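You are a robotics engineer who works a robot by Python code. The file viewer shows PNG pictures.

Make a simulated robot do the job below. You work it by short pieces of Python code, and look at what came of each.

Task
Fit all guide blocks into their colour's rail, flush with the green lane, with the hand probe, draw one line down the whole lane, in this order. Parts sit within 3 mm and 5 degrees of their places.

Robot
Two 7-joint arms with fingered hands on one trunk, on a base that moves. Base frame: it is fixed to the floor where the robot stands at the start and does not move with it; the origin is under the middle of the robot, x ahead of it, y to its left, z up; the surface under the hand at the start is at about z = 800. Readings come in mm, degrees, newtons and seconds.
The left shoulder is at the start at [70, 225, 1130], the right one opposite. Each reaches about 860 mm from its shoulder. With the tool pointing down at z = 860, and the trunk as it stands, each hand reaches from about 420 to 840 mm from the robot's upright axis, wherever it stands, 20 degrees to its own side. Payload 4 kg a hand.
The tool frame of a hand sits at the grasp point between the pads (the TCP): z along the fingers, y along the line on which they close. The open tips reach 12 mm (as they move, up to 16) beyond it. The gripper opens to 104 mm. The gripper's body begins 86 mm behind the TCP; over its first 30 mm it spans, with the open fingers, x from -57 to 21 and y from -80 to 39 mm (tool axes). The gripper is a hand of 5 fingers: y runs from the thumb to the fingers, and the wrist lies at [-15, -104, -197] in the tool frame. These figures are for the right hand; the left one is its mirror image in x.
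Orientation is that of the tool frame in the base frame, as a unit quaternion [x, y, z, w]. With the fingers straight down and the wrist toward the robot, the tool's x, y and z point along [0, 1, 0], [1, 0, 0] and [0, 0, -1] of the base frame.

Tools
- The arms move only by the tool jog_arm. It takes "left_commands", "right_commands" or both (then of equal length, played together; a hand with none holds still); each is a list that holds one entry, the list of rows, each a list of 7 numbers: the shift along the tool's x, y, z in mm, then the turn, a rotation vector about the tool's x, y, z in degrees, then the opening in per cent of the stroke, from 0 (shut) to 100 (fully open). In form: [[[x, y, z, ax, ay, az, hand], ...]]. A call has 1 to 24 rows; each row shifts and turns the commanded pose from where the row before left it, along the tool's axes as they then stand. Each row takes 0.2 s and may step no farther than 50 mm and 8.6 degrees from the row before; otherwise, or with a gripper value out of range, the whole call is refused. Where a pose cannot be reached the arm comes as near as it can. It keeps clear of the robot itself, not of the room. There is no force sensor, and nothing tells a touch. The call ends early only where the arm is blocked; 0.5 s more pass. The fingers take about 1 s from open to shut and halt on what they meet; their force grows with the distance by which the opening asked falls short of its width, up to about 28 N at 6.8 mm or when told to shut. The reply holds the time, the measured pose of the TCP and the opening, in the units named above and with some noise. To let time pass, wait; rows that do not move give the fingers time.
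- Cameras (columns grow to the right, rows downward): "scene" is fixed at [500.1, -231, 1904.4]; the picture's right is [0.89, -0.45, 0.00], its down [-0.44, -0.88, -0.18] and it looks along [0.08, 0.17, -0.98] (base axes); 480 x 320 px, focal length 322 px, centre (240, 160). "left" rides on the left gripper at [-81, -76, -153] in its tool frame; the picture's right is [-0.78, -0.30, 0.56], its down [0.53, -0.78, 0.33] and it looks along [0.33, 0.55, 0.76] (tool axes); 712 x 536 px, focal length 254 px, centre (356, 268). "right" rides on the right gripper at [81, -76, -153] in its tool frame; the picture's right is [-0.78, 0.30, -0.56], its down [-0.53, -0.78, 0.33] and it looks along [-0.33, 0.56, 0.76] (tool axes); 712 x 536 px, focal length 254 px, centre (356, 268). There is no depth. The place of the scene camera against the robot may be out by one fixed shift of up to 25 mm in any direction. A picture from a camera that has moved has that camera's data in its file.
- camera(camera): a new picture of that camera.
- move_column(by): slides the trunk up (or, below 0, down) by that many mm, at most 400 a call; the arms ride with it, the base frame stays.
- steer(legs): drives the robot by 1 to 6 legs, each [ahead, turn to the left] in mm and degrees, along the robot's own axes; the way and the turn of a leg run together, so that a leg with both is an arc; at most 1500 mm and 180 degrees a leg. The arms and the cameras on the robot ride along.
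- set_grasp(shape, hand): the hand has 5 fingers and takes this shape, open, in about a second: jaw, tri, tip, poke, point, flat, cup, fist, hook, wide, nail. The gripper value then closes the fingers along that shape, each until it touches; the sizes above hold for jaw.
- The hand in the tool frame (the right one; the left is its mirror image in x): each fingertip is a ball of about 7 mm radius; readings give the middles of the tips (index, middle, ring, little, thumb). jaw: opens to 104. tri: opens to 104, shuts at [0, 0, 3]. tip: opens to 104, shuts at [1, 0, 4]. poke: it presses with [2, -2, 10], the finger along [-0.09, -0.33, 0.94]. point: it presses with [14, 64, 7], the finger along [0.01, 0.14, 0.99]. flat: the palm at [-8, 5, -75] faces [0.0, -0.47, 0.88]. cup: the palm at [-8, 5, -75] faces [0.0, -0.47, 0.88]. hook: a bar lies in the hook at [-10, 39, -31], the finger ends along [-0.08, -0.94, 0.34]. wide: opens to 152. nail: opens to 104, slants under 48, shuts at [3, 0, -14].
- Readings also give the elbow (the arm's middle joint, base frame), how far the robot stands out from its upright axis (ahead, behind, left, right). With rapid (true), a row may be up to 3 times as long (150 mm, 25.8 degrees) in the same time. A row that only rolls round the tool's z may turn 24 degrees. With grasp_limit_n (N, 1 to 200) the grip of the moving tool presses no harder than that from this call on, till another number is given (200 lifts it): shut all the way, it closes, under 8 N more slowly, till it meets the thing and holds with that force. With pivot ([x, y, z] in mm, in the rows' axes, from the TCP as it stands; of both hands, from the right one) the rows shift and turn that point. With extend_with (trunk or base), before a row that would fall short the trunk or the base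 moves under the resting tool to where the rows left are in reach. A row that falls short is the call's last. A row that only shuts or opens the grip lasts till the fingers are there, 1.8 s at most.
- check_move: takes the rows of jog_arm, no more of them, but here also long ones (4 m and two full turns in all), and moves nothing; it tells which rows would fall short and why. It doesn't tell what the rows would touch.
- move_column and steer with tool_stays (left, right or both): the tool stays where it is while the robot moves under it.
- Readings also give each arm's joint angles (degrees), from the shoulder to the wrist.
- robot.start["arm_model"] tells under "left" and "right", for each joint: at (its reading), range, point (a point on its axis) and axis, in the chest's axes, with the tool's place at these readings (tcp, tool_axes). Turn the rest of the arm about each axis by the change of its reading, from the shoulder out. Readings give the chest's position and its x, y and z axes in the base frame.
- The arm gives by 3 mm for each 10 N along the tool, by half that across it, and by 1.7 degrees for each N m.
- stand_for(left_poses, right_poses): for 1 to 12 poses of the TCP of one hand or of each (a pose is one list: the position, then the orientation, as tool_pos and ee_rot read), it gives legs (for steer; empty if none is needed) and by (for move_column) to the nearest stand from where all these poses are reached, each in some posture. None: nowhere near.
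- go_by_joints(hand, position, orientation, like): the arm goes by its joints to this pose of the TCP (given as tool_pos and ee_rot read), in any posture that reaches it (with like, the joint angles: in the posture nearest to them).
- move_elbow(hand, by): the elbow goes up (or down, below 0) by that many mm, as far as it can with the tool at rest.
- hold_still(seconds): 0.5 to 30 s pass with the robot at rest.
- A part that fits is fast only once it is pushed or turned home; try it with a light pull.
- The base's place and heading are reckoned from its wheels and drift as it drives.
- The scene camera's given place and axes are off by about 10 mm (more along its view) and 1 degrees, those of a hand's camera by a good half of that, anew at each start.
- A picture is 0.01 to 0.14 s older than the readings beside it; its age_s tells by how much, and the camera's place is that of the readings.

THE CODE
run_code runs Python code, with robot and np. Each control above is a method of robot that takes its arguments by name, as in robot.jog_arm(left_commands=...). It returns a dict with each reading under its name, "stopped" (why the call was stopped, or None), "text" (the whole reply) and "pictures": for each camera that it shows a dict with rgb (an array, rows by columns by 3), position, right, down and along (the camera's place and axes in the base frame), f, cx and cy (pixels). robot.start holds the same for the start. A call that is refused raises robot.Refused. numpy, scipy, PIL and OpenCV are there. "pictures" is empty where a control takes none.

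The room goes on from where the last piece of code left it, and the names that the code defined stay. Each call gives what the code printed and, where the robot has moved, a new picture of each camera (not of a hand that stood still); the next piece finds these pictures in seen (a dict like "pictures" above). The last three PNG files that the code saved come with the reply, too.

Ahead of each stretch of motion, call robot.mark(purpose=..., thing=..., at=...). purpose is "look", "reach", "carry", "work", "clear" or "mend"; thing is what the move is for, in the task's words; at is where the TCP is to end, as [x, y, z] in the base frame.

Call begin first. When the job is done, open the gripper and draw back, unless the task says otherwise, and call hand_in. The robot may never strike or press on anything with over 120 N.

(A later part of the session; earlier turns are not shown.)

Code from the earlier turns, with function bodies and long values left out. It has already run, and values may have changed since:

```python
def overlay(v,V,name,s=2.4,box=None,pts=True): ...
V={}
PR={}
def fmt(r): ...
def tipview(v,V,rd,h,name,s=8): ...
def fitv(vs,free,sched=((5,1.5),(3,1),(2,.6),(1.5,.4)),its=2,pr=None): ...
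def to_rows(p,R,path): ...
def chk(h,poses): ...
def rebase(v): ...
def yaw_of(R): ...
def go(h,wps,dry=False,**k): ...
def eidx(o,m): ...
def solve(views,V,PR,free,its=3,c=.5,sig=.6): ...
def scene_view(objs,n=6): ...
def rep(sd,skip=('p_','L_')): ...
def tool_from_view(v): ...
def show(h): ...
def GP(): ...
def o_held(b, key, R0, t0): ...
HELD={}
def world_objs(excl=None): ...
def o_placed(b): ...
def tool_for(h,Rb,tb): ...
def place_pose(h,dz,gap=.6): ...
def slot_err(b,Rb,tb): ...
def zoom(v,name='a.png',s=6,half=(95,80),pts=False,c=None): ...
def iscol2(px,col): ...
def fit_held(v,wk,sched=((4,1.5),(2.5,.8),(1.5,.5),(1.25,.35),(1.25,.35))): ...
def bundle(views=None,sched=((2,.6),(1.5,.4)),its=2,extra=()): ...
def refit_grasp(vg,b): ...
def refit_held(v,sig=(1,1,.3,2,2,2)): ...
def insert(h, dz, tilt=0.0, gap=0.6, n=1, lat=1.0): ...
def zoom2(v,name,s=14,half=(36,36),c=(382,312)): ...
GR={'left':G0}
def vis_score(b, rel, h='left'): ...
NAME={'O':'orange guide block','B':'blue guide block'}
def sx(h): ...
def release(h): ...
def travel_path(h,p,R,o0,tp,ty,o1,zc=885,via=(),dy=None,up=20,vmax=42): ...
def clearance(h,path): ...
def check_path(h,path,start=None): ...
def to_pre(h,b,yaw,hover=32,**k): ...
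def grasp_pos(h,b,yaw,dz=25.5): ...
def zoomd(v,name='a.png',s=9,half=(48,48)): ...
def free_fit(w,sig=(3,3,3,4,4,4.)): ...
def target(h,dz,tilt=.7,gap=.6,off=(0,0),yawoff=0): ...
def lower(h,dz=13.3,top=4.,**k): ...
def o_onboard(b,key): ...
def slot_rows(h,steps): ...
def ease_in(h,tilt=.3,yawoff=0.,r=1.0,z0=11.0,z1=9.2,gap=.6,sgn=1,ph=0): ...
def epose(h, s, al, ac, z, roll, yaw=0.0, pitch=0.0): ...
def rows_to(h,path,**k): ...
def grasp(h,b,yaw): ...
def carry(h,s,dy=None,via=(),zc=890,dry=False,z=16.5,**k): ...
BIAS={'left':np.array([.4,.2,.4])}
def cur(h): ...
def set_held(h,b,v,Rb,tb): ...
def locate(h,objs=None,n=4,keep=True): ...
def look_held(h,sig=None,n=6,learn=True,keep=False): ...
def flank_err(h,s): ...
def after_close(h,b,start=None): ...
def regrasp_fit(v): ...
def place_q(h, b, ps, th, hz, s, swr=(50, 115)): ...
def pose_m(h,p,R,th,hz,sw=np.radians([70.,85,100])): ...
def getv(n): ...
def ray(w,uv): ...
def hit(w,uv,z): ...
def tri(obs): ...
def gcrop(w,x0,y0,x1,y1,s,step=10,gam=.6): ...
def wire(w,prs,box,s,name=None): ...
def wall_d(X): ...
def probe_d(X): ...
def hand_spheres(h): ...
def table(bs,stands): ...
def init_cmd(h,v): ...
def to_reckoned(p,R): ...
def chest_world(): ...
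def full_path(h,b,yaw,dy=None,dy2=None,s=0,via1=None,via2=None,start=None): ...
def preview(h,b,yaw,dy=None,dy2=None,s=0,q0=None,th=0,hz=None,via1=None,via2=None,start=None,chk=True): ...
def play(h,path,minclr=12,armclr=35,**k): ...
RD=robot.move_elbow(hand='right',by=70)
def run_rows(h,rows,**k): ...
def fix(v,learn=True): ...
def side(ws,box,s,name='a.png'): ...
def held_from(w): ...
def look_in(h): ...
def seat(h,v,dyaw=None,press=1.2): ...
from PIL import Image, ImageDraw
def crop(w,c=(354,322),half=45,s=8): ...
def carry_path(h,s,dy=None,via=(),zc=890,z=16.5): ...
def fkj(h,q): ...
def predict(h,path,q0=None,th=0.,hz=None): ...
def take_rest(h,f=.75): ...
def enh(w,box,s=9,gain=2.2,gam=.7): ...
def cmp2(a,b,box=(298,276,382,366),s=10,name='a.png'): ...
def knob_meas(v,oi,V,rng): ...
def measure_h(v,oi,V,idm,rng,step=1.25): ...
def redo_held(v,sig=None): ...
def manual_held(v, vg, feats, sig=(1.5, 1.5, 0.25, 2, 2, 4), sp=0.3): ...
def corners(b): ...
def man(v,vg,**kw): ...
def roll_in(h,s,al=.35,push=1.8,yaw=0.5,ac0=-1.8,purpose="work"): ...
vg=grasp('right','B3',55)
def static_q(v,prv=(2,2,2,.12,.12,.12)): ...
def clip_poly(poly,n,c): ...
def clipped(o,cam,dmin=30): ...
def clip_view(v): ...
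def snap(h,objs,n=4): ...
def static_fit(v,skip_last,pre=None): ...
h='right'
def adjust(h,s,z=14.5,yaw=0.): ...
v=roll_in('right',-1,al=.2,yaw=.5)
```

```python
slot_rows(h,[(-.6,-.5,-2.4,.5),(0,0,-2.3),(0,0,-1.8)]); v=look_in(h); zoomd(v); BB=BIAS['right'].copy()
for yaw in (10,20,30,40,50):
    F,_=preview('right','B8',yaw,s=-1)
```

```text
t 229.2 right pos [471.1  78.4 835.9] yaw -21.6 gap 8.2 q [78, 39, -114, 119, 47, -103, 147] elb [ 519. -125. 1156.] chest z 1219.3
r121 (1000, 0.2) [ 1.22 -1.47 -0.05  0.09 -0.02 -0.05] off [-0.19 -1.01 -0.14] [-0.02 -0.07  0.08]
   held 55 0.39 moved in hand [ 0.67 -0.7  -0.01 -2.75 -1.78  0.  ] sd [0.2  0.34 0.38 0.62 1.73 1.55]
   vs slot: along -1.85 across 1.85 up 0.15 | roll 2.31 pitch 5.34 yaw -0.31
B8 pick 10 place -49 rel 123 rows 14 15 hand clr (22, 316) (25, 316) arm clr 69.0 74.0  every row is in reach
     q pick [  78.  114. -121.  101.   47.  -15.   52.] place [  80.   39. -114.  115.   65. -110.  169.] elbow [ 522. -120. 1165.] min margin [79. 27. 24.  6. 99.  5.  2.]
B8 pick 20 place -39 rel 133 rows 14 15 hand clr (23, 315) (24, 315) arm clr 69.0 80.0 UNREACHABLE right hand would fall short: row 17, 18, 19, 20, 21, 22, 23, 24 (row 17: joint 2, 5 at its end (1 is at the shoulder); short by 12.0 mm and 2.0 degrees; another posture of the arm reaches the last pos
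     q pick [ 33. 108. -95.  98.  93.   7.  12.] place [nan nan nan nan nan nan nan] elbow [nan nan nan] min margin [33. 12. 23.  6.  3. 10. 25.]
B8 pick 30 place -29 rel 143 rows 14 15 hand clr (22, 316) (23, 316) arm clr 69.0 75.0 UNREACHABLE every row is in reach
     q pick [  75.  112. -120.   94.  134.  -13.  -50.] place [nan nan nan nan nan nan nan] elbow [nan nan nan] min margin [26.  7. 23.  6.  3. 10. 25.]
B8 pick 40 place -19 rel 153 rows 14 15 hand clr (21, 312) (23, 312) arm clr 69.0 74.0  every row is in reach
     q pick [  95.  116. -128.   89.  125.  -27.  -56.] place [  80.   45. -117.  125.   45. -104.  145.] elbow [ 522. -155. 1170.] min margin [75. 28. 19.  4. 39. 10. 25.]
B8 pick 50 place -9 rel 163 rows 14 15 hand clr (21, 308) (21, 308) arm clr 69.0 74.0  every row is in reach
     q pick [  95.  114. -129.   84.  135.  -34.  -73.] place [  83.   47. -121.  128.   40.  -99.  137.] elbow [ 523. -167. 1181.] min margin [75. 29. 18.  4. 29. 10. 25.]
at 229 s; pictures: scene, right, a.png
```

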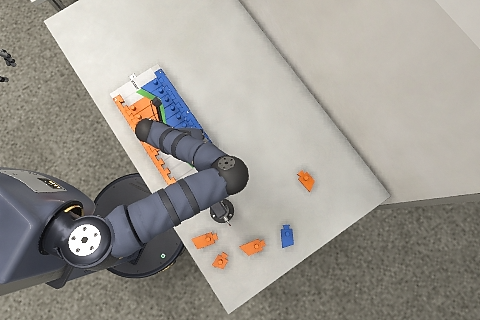

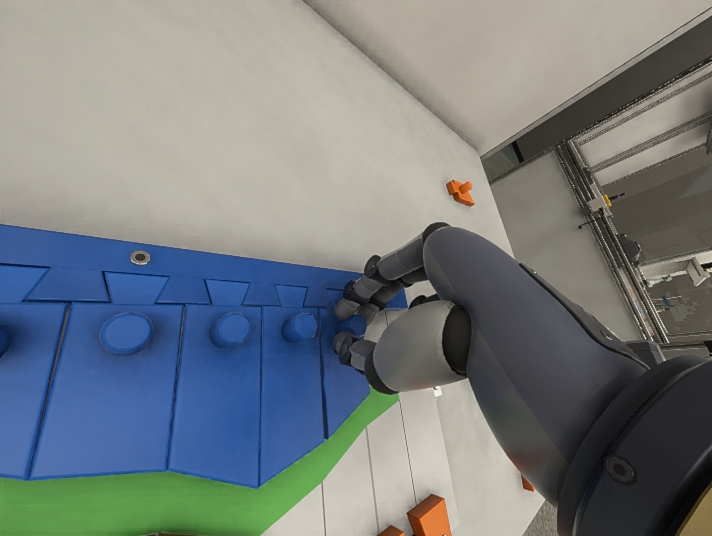

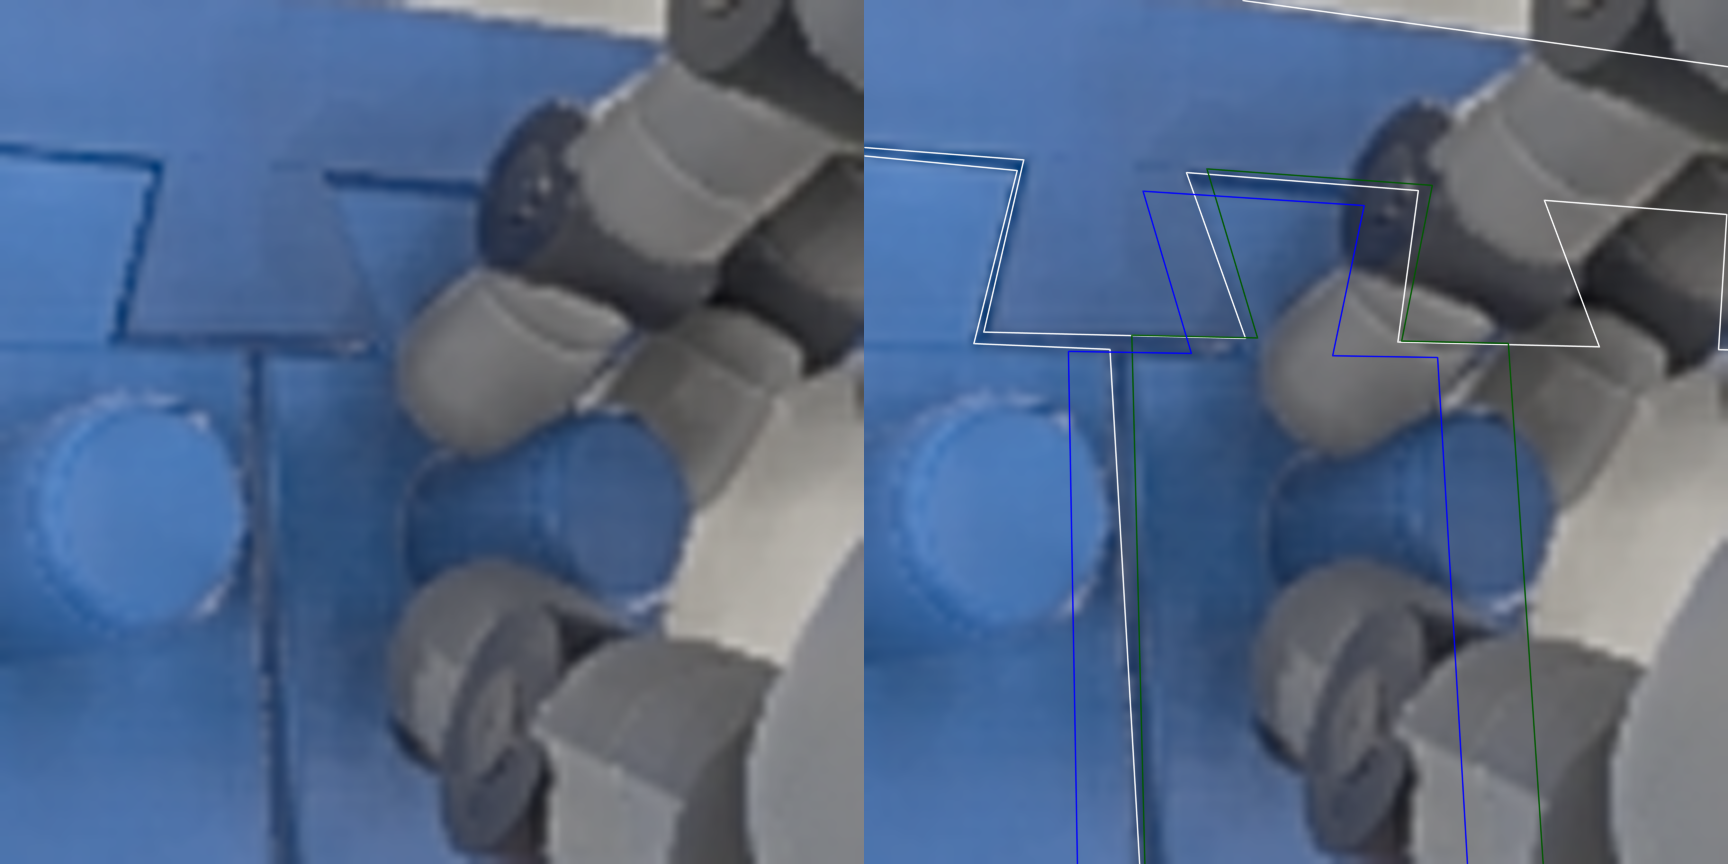

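```python
V['q_B3']=np.zeros(3); PR['q_B3']=(np.zeros(3),np.array([.7,.7,2])); keep=v.objs[-1]; v.objs[-1]=o_placed('B3')
fitv([v],['q_B3'],((3,1),(2,.6),(1.5,.4))); print(V['q_B3'])
a=overlay(v,V,None,6,(280,280,400,460),pts=False); b_=np.array(enh(v,(280,280,400,460),6)); Image.fromarray(np.hstack([b_,a])).save('a.png'); v.objs[-1]=keep
```

```text
[ 0.55  0.31 -0.27]
at 229 s; pictures: a.png
```

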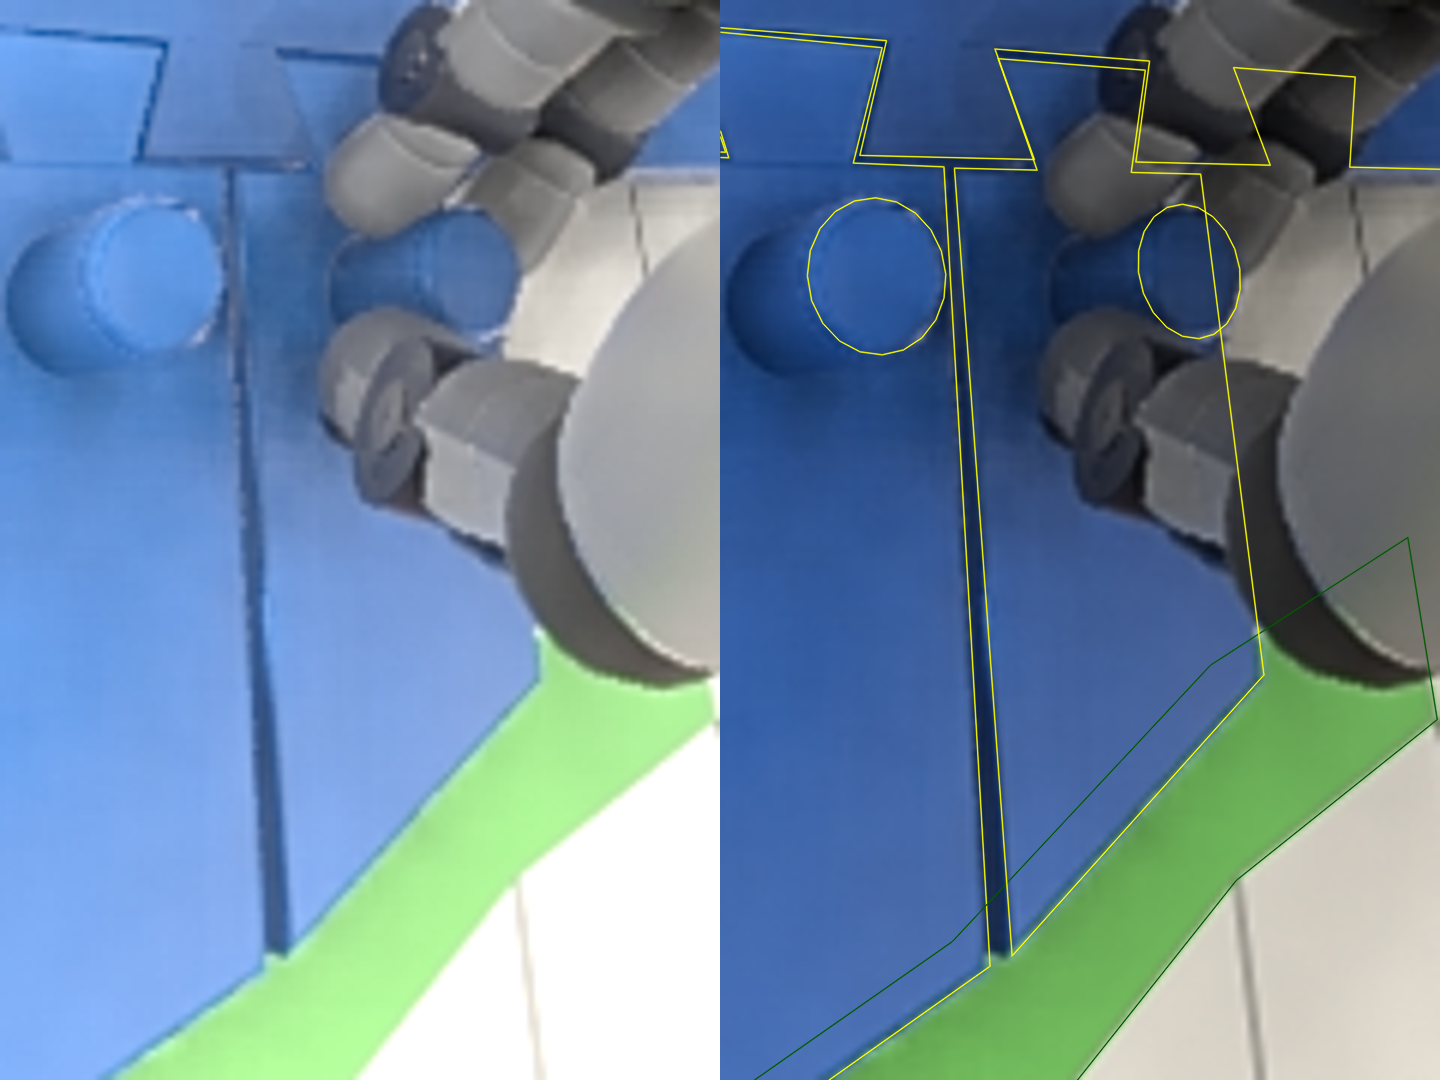

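```python
for yaw in (0,10,40,45):
    F,_=preview('right','B8',yaw,s=-1,via1=[(505,45,886),(610,-110,890),(618,-290,886)],via2=[(618,-290,890),(610,-110,890),(510,15,890)])
```

```text
B8 pick 0 place -59 rel 113 rows 15 15 hand clr (61, 287) (70, 289) arm clr 79.0 81.0 UNREACHABLE right hand would fall short: row 23 (row 23: joint 6, 7 at its end (1 is at the shoulder); short by 11.0 mm and 4.0 degrees; another posture of the arm reaches the last pose; with extend_with the robo
     q pick [  89.  117. -127.  104.   38.  -26.   63.] place [nan nan nan nan nan nan nan] elbow [nan nan nan] min margin [76. 27. 20. 14. 99.  9.  6.]
B8 pick 10 place -49 rel 123 rows 15 15 hand clr (65, 286) (69, 286) arm clr 79.0 80.0  every row is in reach
     q pick [  84.  116. -124.  101.   51.  -17.   44.] place [  80.   39. -114.  115.   65. -110.  169.] elbow [ 522. -120. 1165.] min margin [76. 27. 23. 14. 99.  5.  2.]
B8 pick 40 place -19 rel 153 rows 15 15 hand clr (66, 286) (64, 284) arm clr 80.0 81.0  every row is in reach
     q pick [  99.  118. -129.   89.  120.  -30.  -53.] place [  76.   46. -112.  125.   43. -106.  142.] elbow [ 519. -164. 1155.] min margin [71. 27. 18. 11. 44.  9. 25.]
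B8 pick 45 place -14 rel 158 rows 15 15 hand clr (66, 286) (64, 284) arm clr 80.0 79.0  every row is in reach
     q pick [ 102.  118. -130.   87.  122.  -34.  -60.] place [  77.   48. -113.  127.   40. -104.  138.] elbow [ 519. -172. 1158.] min margin [68. 27. 17. 10. 42. 10. 25.]
at 229 s; pictures: scene
```

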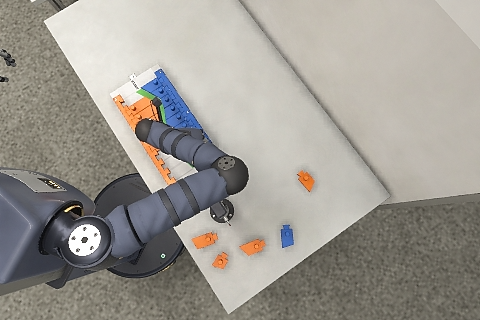

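```python
v=to_pre('right','B8',42,via=[(505,45,886),(610,-110,890),(618,-290,886)]); zoom(v,'a.png',4,(140,110),True)
```

```text
15 rows, clearance probe/wall (66, 286) arm 81 forecast q [  95.  119. -121.   91.  118.  -34.  -52.]
t 234.2 right pos [ 606.  -337.8  859.7] yaw 41.5 gap 34.7 q [97, 120, -122, 92, 117, -35, -51] elb [ 260. -455. 1195.] chest z 1221.3
r122 (429, 0.31) [-0.83  0.15  0.11 -0.14 -0.08 -0.14] off [-0.53  1.36  1.1 ] [-0.26 -0.22 -0.14]
block moved [-0.17  0.04  0.03] {}
at 234 s; pictures: scene, right, a.png
```

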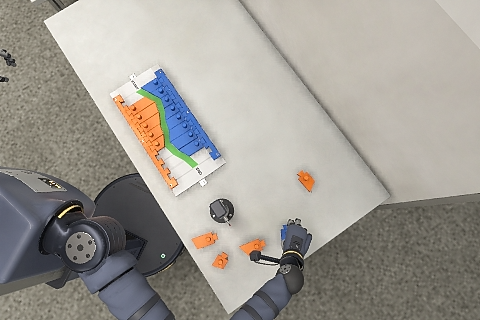

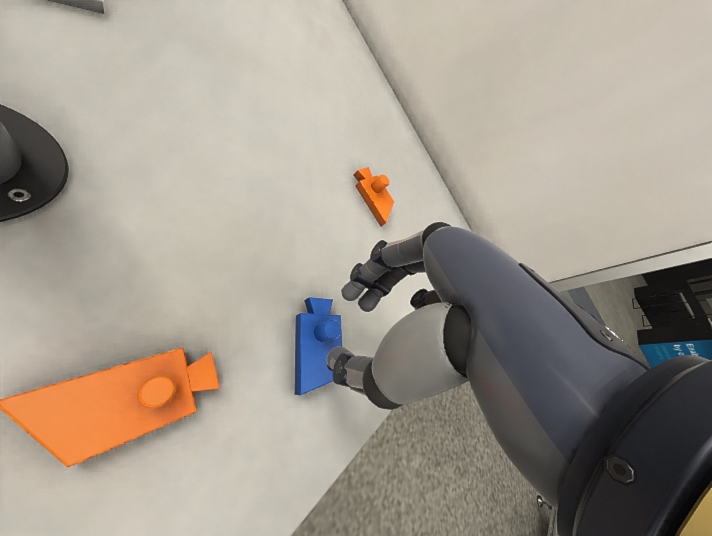

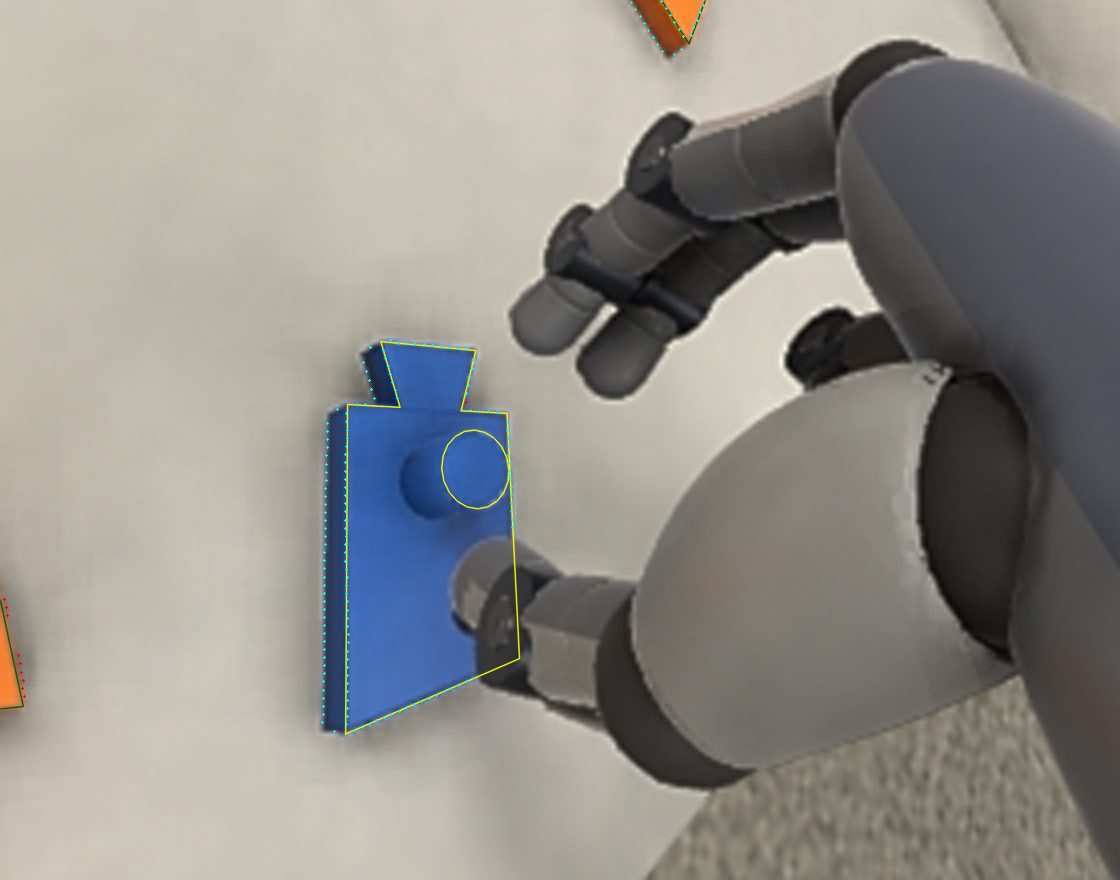

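```python
take_rest('right',.4)
vg=grasp('right','B8',42); zoom(vg,'a.png',7,(80,80),True)
```

```text
rest [-0.24  0.62  0.5 ] bias [1.01 1.06 1.55]
t 236.4 right pos [ 606.7 -339.9  826.3] yaw 41.3 gap 10.8 q [102, 118, -130, 88, 119, -32, -55] elb [ 271. -452. 1179.] chest z 1221.3
   tips [8.6, 12.0, 2.4] [-10.1, 8.0, 2.9] [-0.5, -11.1, 2.6]
   fit 276 0.32 knob in tool [1.71 0.81 3.43] sd z 0.13
r124 (300, 0.27) [-2.54 -0.11 -0.25  0.06 -0.15 -0.18] off [-1.26 -0.94 -0.59] [-0.12 -0.43 -0.25] shifted by [-1.75 -0.32 -1.99]
at 236 s; pictures: scene, right, a.png
```

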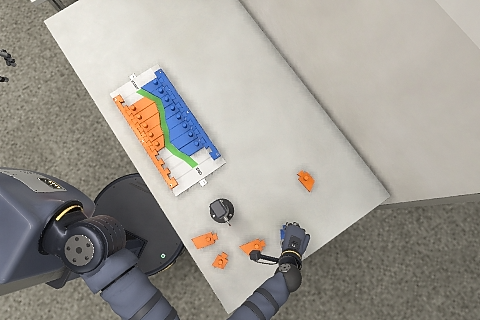

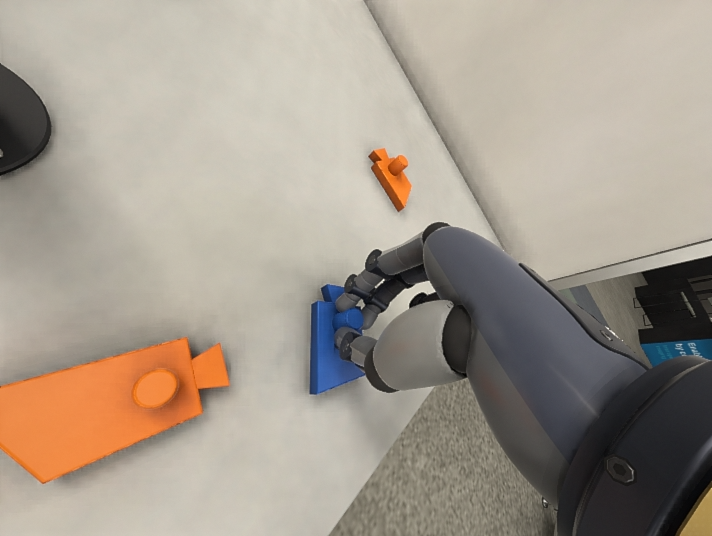

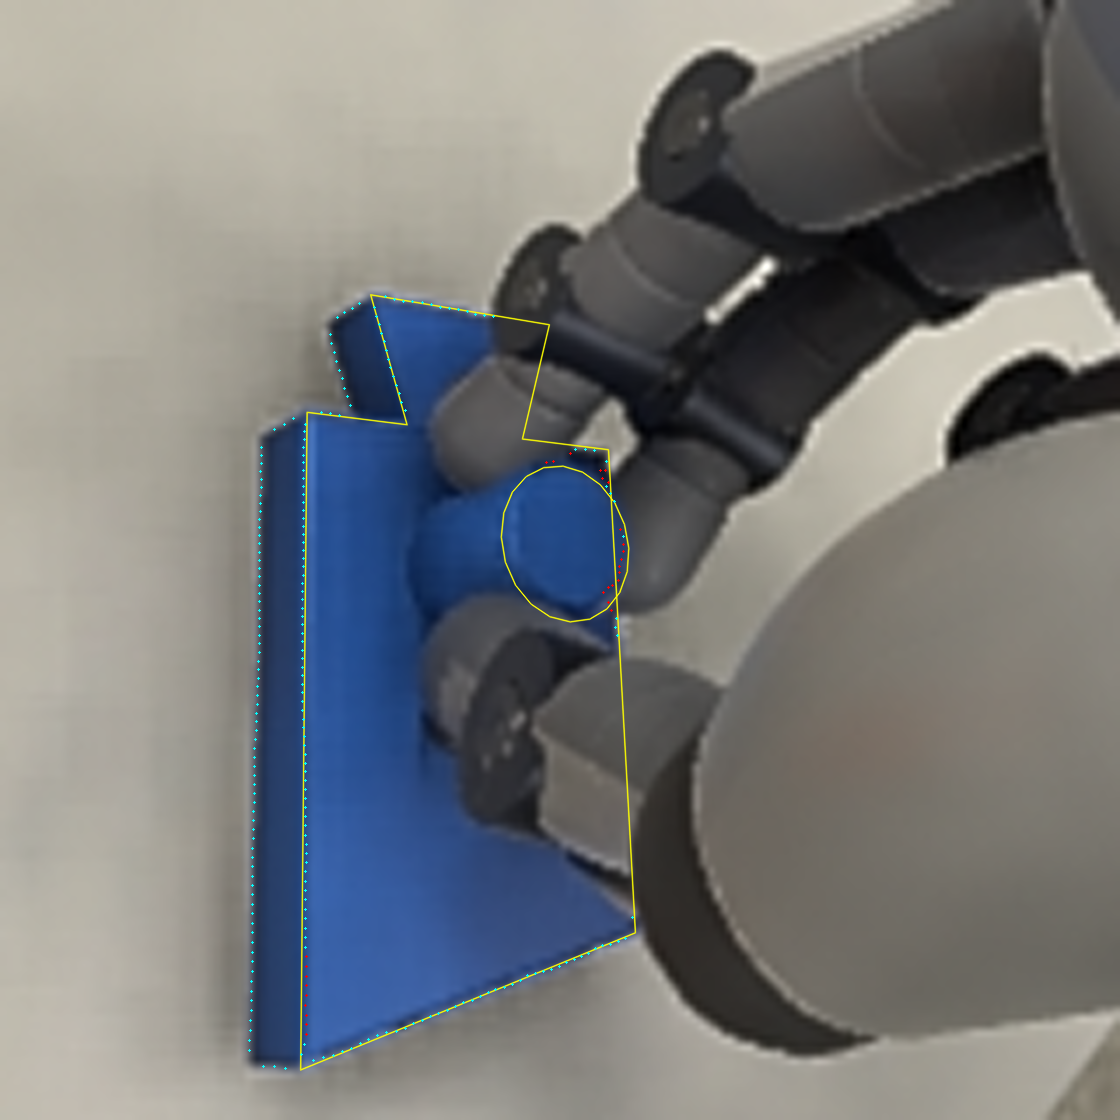

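```python
BIAS['right']=BB+[-.3,-.6,0]
v=carry('right',-1,z=17,via=[(618,-290,890),(610,-110,890),(510,15,890)]); cmp2(vg,v,box=(296,276,384,412),s=8)
```

```text
15 rows, clearance probe/wall (67, 286) arm 82 forecast q [  76.   47. -113.  127.   41. -106.  139.]
t 240.0 right pos [474.8  38.4 853.5] yaw -15.8 gap 8.1 q [80, 46, -116, 127, 43, -104, 141] elb [ 518. -161. 1164.] chest z 1218.5
r125 (1139, 0.22) [-0.45 -1.87  0.64  0.05 -0.02 -0.01] off [0.42 0.09 0.6 ] [-0.21 -0.04  0.2 ]
   held 246 0.21 moved in hand [-0.88  1.29 -0.45 -0.28 -0.57  3.75] sd [0.08 0.13 0.17 0.31 0.26 0.18]
   vs slot: along 0.28 across -1.07 up 18.48 | roll 7.57 pitch 0.78 yaw 3.91
   low flank: along 0.94 toward low side 1.44 height 17.28
at 240 s; pictures: scene, right, a.png
```

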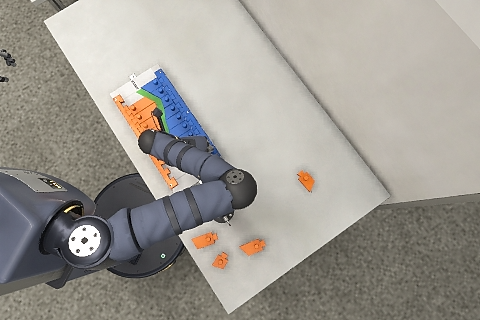

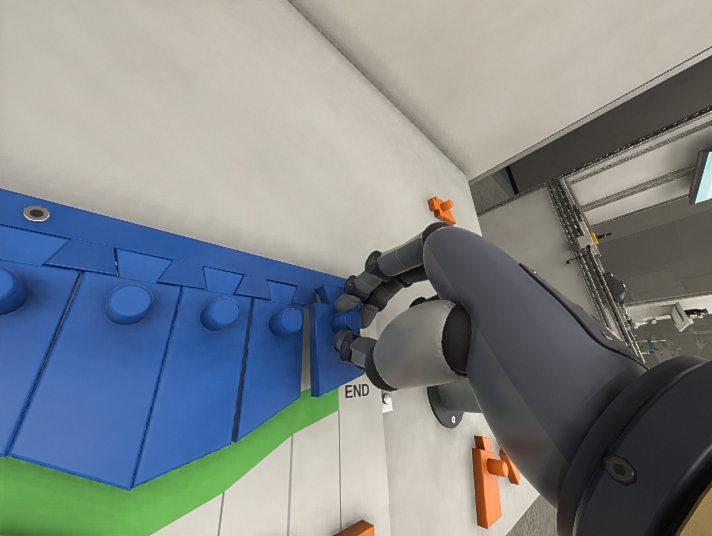

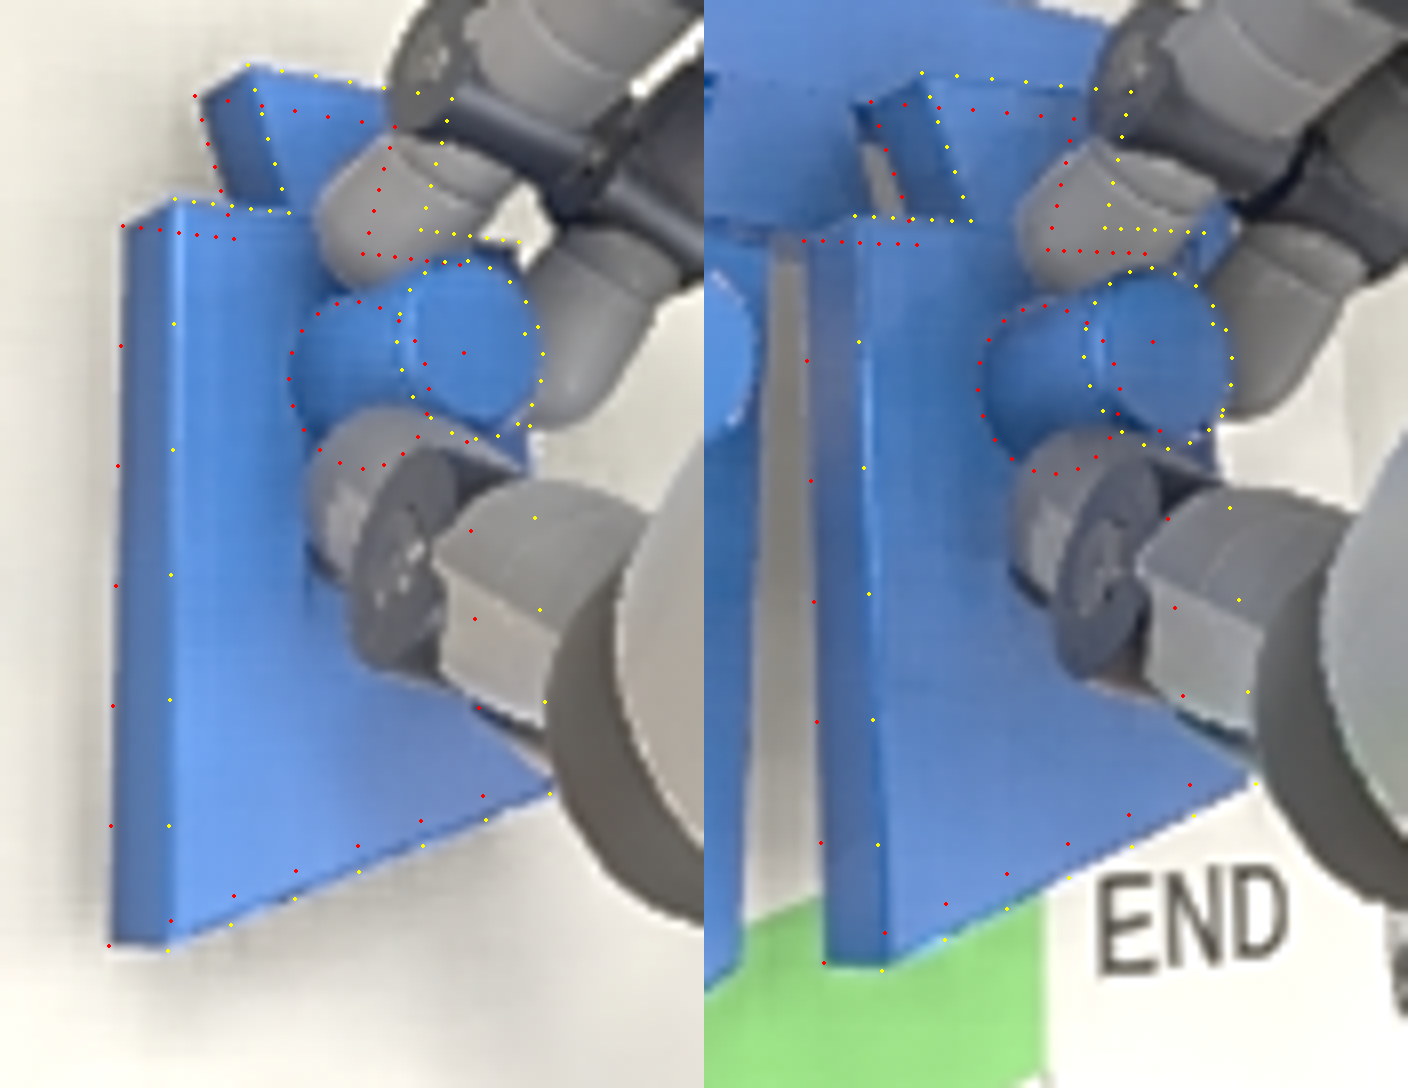

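```python
v.err=refit_held(v,(1,1,1,1.5,1.5,2)); flank_err(h,-1); GR[h]=HELD[h]
v0=v; v=adjust('right',-1,z=14.5,yaw=0.); zoomd(v)
```

```text
held 250 0.17 moved in hand [ 0.1  -0.33 -0.48  0.04  0.24 -0.17] sd [0.08 0.16 0.21 0.3  0.25 0.18]
   vs slot: along 0.31 across -0.71 up 17.93 | roll 7.50 pitch 0.54 yaw 3.76
   low flank: along 0.95 toward low side 1.07 height 16.72
t 240.7 right pos [474.5  37.  851.6] yaw -19.4 gap 10.0 q [79, 46, -115, 126, 46, -105, 143] elb [ 517. -162. 1166.] chest z 1218.5
r126 (1111, 0.23) [-0.94 -1.29  1.3   0.01  0.03 -0.04] off [-1.    0.69  0.82] [-0.17  0.09  0.2 ]
   held 247 0.15 moved in hand [ 0.23 -0.1  -0.03  1.36 -0.21 -1.17] sd [0.07 0.13 0.17 0.28 0.25 0.18]
   vs slot: along 0.98 across 0.69 up 16.48 | roll 5.83 pitch 0.23 yaw -0.98
   low flank: along 0.82 toward low side -0.86 height 15.54
at 241 s; pictures: scene, right, a.png
```

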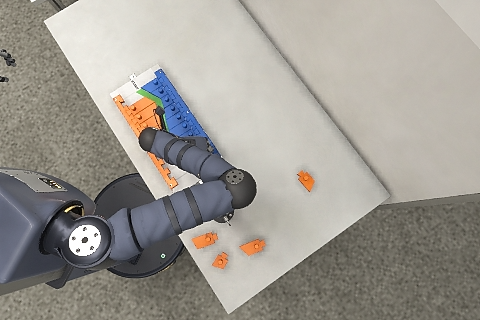

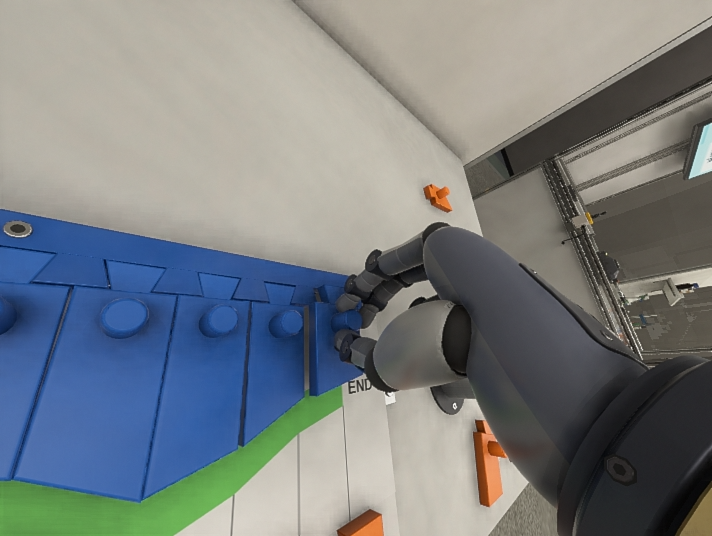

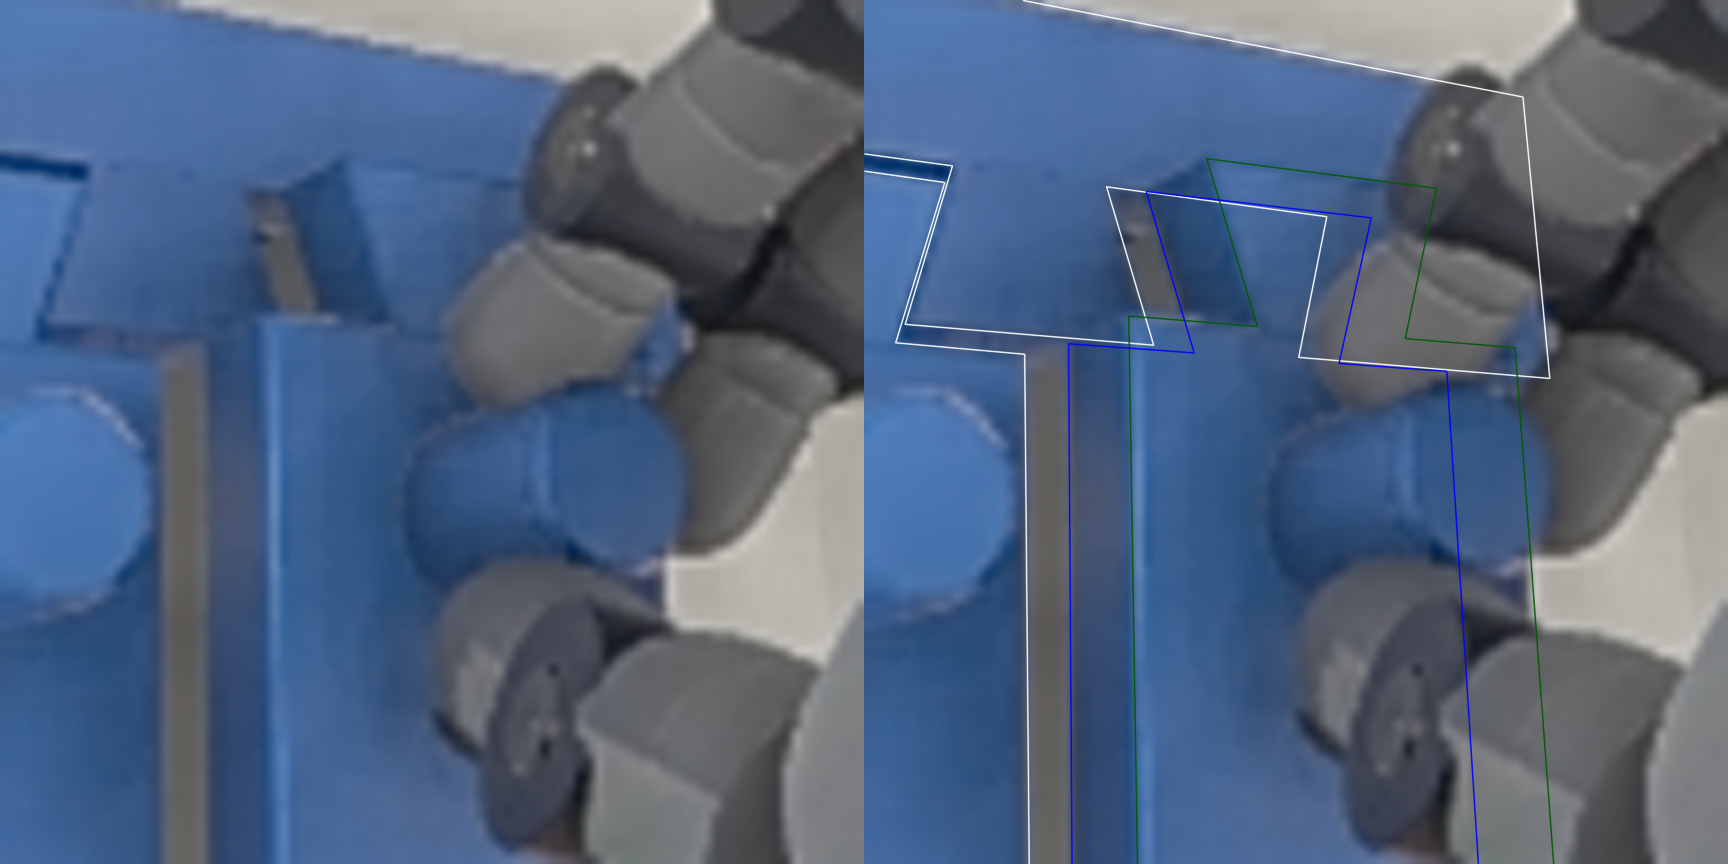

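```python
v=roll_in('right',-1,al=.3,yaw=0.); zoomd(v)
```

```text
t 242.6 right pos [474.2  35.8 839.9] yaw -18.8 gap 9.3 q [79, 50, -117, 128, 41, -98, 144] elb [ 519. -186. 1166.] chest z 1216.2
r127 (953, 0.23) [ 0.19 -2.1  -0.04  0.04  0.05 -0.01] off [-0.78 -0.42 -2.05] [ 0.07  0.26 -0.23]
   held 161 0.27 moved in hand [-0.02 -0.17 -0.3   0.34  0.06  0.53] sd [0.07 0.17 0.29 0.36 0.32 0.21]
   vs slot: along 1.08 across 0.03 up 3.07 | roll -0.44 pitch -0.27 yaw 0.30
at 243 s; pictures: scene, right, a.png
```

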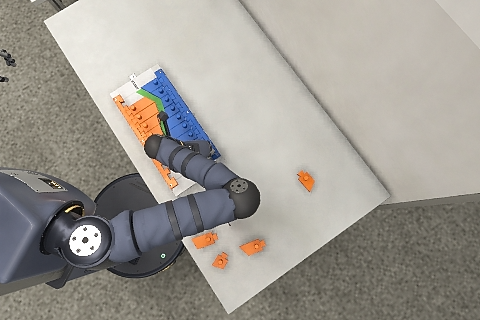

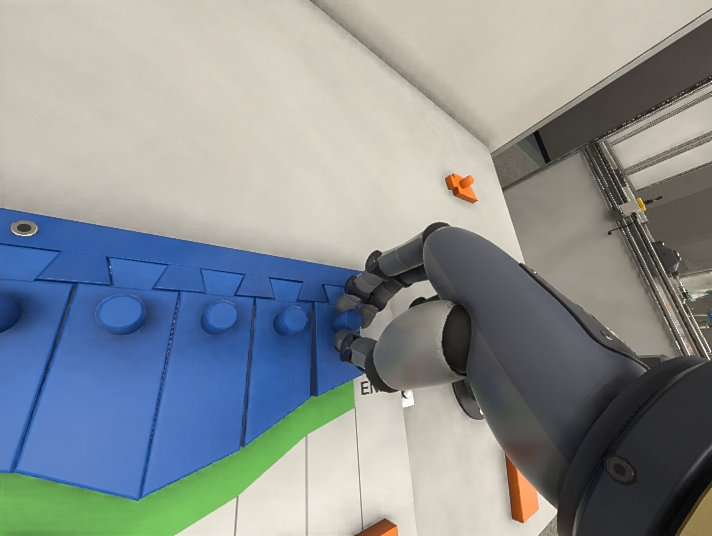

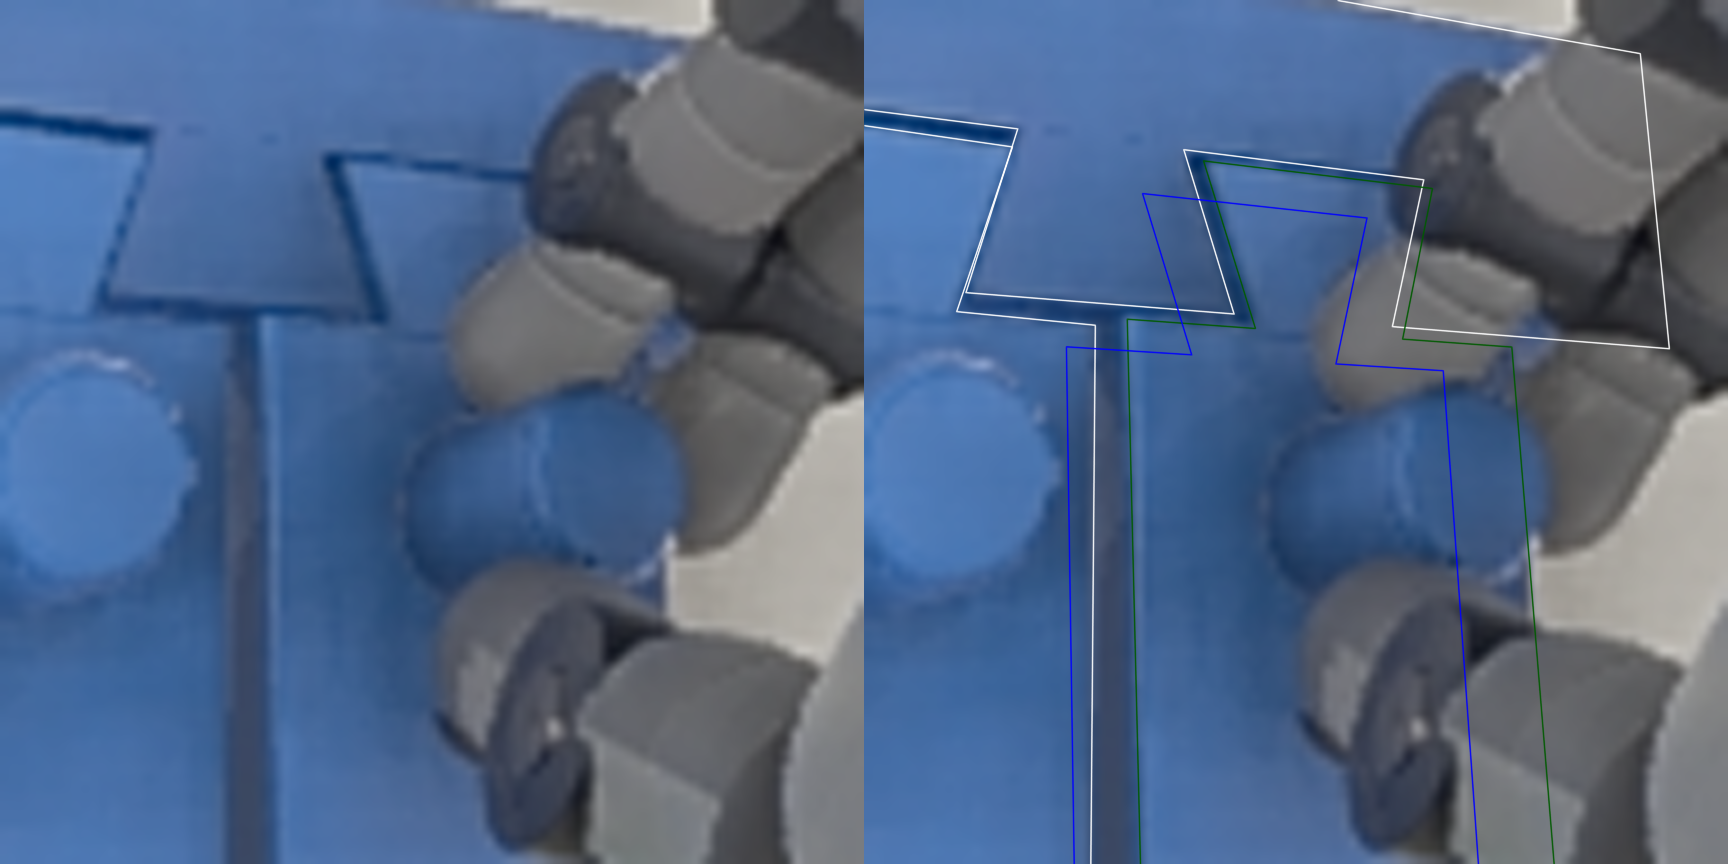

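```python
slot_rows(h,[(-.6,0,-1.6),(0,0,-1.3),(0,0,-1.0)]); v=look_in(h); zoomd(v); BB=BIAS['right'].copy()
table(['O6','O9','O7','O8'],[(38,90),(38,170),(25,170),(25,130),(15,170),(15,130),(15,200),(5,170)])
```

```text
t 243.3 right pos [475.3  36.2 838.5] yaw -18.8 gap 9.2 q [79, 50, -117, 127, 40, -98, 144] elb [ 518. -187. 1162.] chest z 1216.3
r128 (948, 0.22) [ 0.21 -2.69 -0.07  0.11  0.07 -0.03] off [ 0.06 -0.45  0.36] [-0.01  0.3  -0.23]
   held 173 0.3 moved in hand [-0.04 -0.34 -0.55  0.26  0.51 -0.74] sd [0.07 0.13 0.22 0.41 0.28 0.2 ]
   vs slot: along -0.08 across 0.61 up 0.89 | roll -0.71 pitch -0.79 yaw -0.44
heading 38 hz 90    pick yaw -180..170
         |        |        |        |        
O6    84 ........011000..001123445641........ x-------++++++++++++++++-------xxxxx
O9   155 .01210...10000000000000000011234310. -++++++++++++++++-------xxxxxx------
O7  -166 2210..122123222233222211000...012233 +++++++++++++-------xxxxxx-------+++
O8  -164 .......01.0........000000012321...0. +++++++++++++-------xxxxxx-------+++
heading 38 hz 170    pick yaw -180..170
         |        |        |        |        
O6    84 ........122333223334556741.......... x-------++++++++++++++++-------xxxxx
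O9   155 01211011232211111111111122222333210. -++++++++++++++++-------xxxxxx------
O7  -166 310..113444543322221.........0012234 +++++++++++++-------xxxxxx-------+++
O8  -164 ......0111122211111111111222221.010. +++++++++++++-------xxxxxx-------+++
heading 25 hz 170    pick yaw -180..170
         |        |        |        |        
O6    84 ..........045444455677640........... x-------++++++++++++++++-------xxxxx
O9   155 123321011332432222222222333454210..1 -++++++++++++++++-------xxxxxx------
O7  -166 1210.01244454421...................0 +++++++++++++-------xxxxxx-------+++
O8  -164 ......011011333323222222333210.0120. +++++++++++++-------xxxxxx-------+++
heading 25 hz 130    pick yaw -180..170
         |        |        |        |        
O6    84 .........03333333345567640.......... x-------++++++++++++++++-------xxxxx
O9   155 1234310.1232222111111111222334310..0 -++++++++++++++++-------xxxxxx------
O7  -166 1210.002334554321.................01 +++++++++++++-------xxxxxx-------+++
O8  -164 ......0111.1111111111112223210..120. +++++++++++++-------xxxxxx-------+++
heading 15 hz 170    pick yaw -180..170
         |        |        |        |        
O6    84 ............03566676542............. x-------++++++++++++++++-------xxxxx
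O9   155 2334210012324444443334444433220...12 -++++++++++++++++-------xxxxxx------
O7  -166 ..0..01233211....................... +++++++++++++-------xxxxxx-------+++
O8  -164 ......0110113433333344554320..01220. +++++++++++++-------xxxxxx-------+++
heading 15 hz 130    pick yaw -180..170
         |        |        |        |        
O6    84 ...........0444455667642............ x-------++++++++++++++++-------xxxxx
O9   155 3344320.022232222222233343322210..01 -++++++++++++++++-------xxxxxx------
O7  -166 .000.002333210...................... +++++++++++++-------xxxxxx-------+++
O8  -164 ......0110.12221111223344321..01220. +++++++++++++-------xxxxxx-------+++
heading 15 hz 200    pick yaw -180..170
         |        |        |        |        
O6    84 .............034555431.............. x-------++++++++++++++++-------xxxxx
O9   155 3343210122324555554444544332210..012 -++++++++++++++++-------xxxxxx------
O7  -166 ..0..12222210....................... +++++++++++++-------xxxxxx-------+++
O8  -164 ......0110123455445555554310.002320. +++++++++++++-------xxxxxx-------+++
heading 5 hz 170    pick yaw -180..170
         |        |        |        |        
O6    84 ...............01221................ x-------++++++++++++++++-------xxxxx
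O9   155 22332100123245555555433211000...0011 -++++++++++++++++-------xxxxxx------
O7  -166 ......000........................... +++++++++++++-------xxxxxx-------+++
O8  -164 ......010012344444444332210..022320. +++++++++++++-------xxxxxx-------+++
at 243 s; pictures: scene, a.png
```

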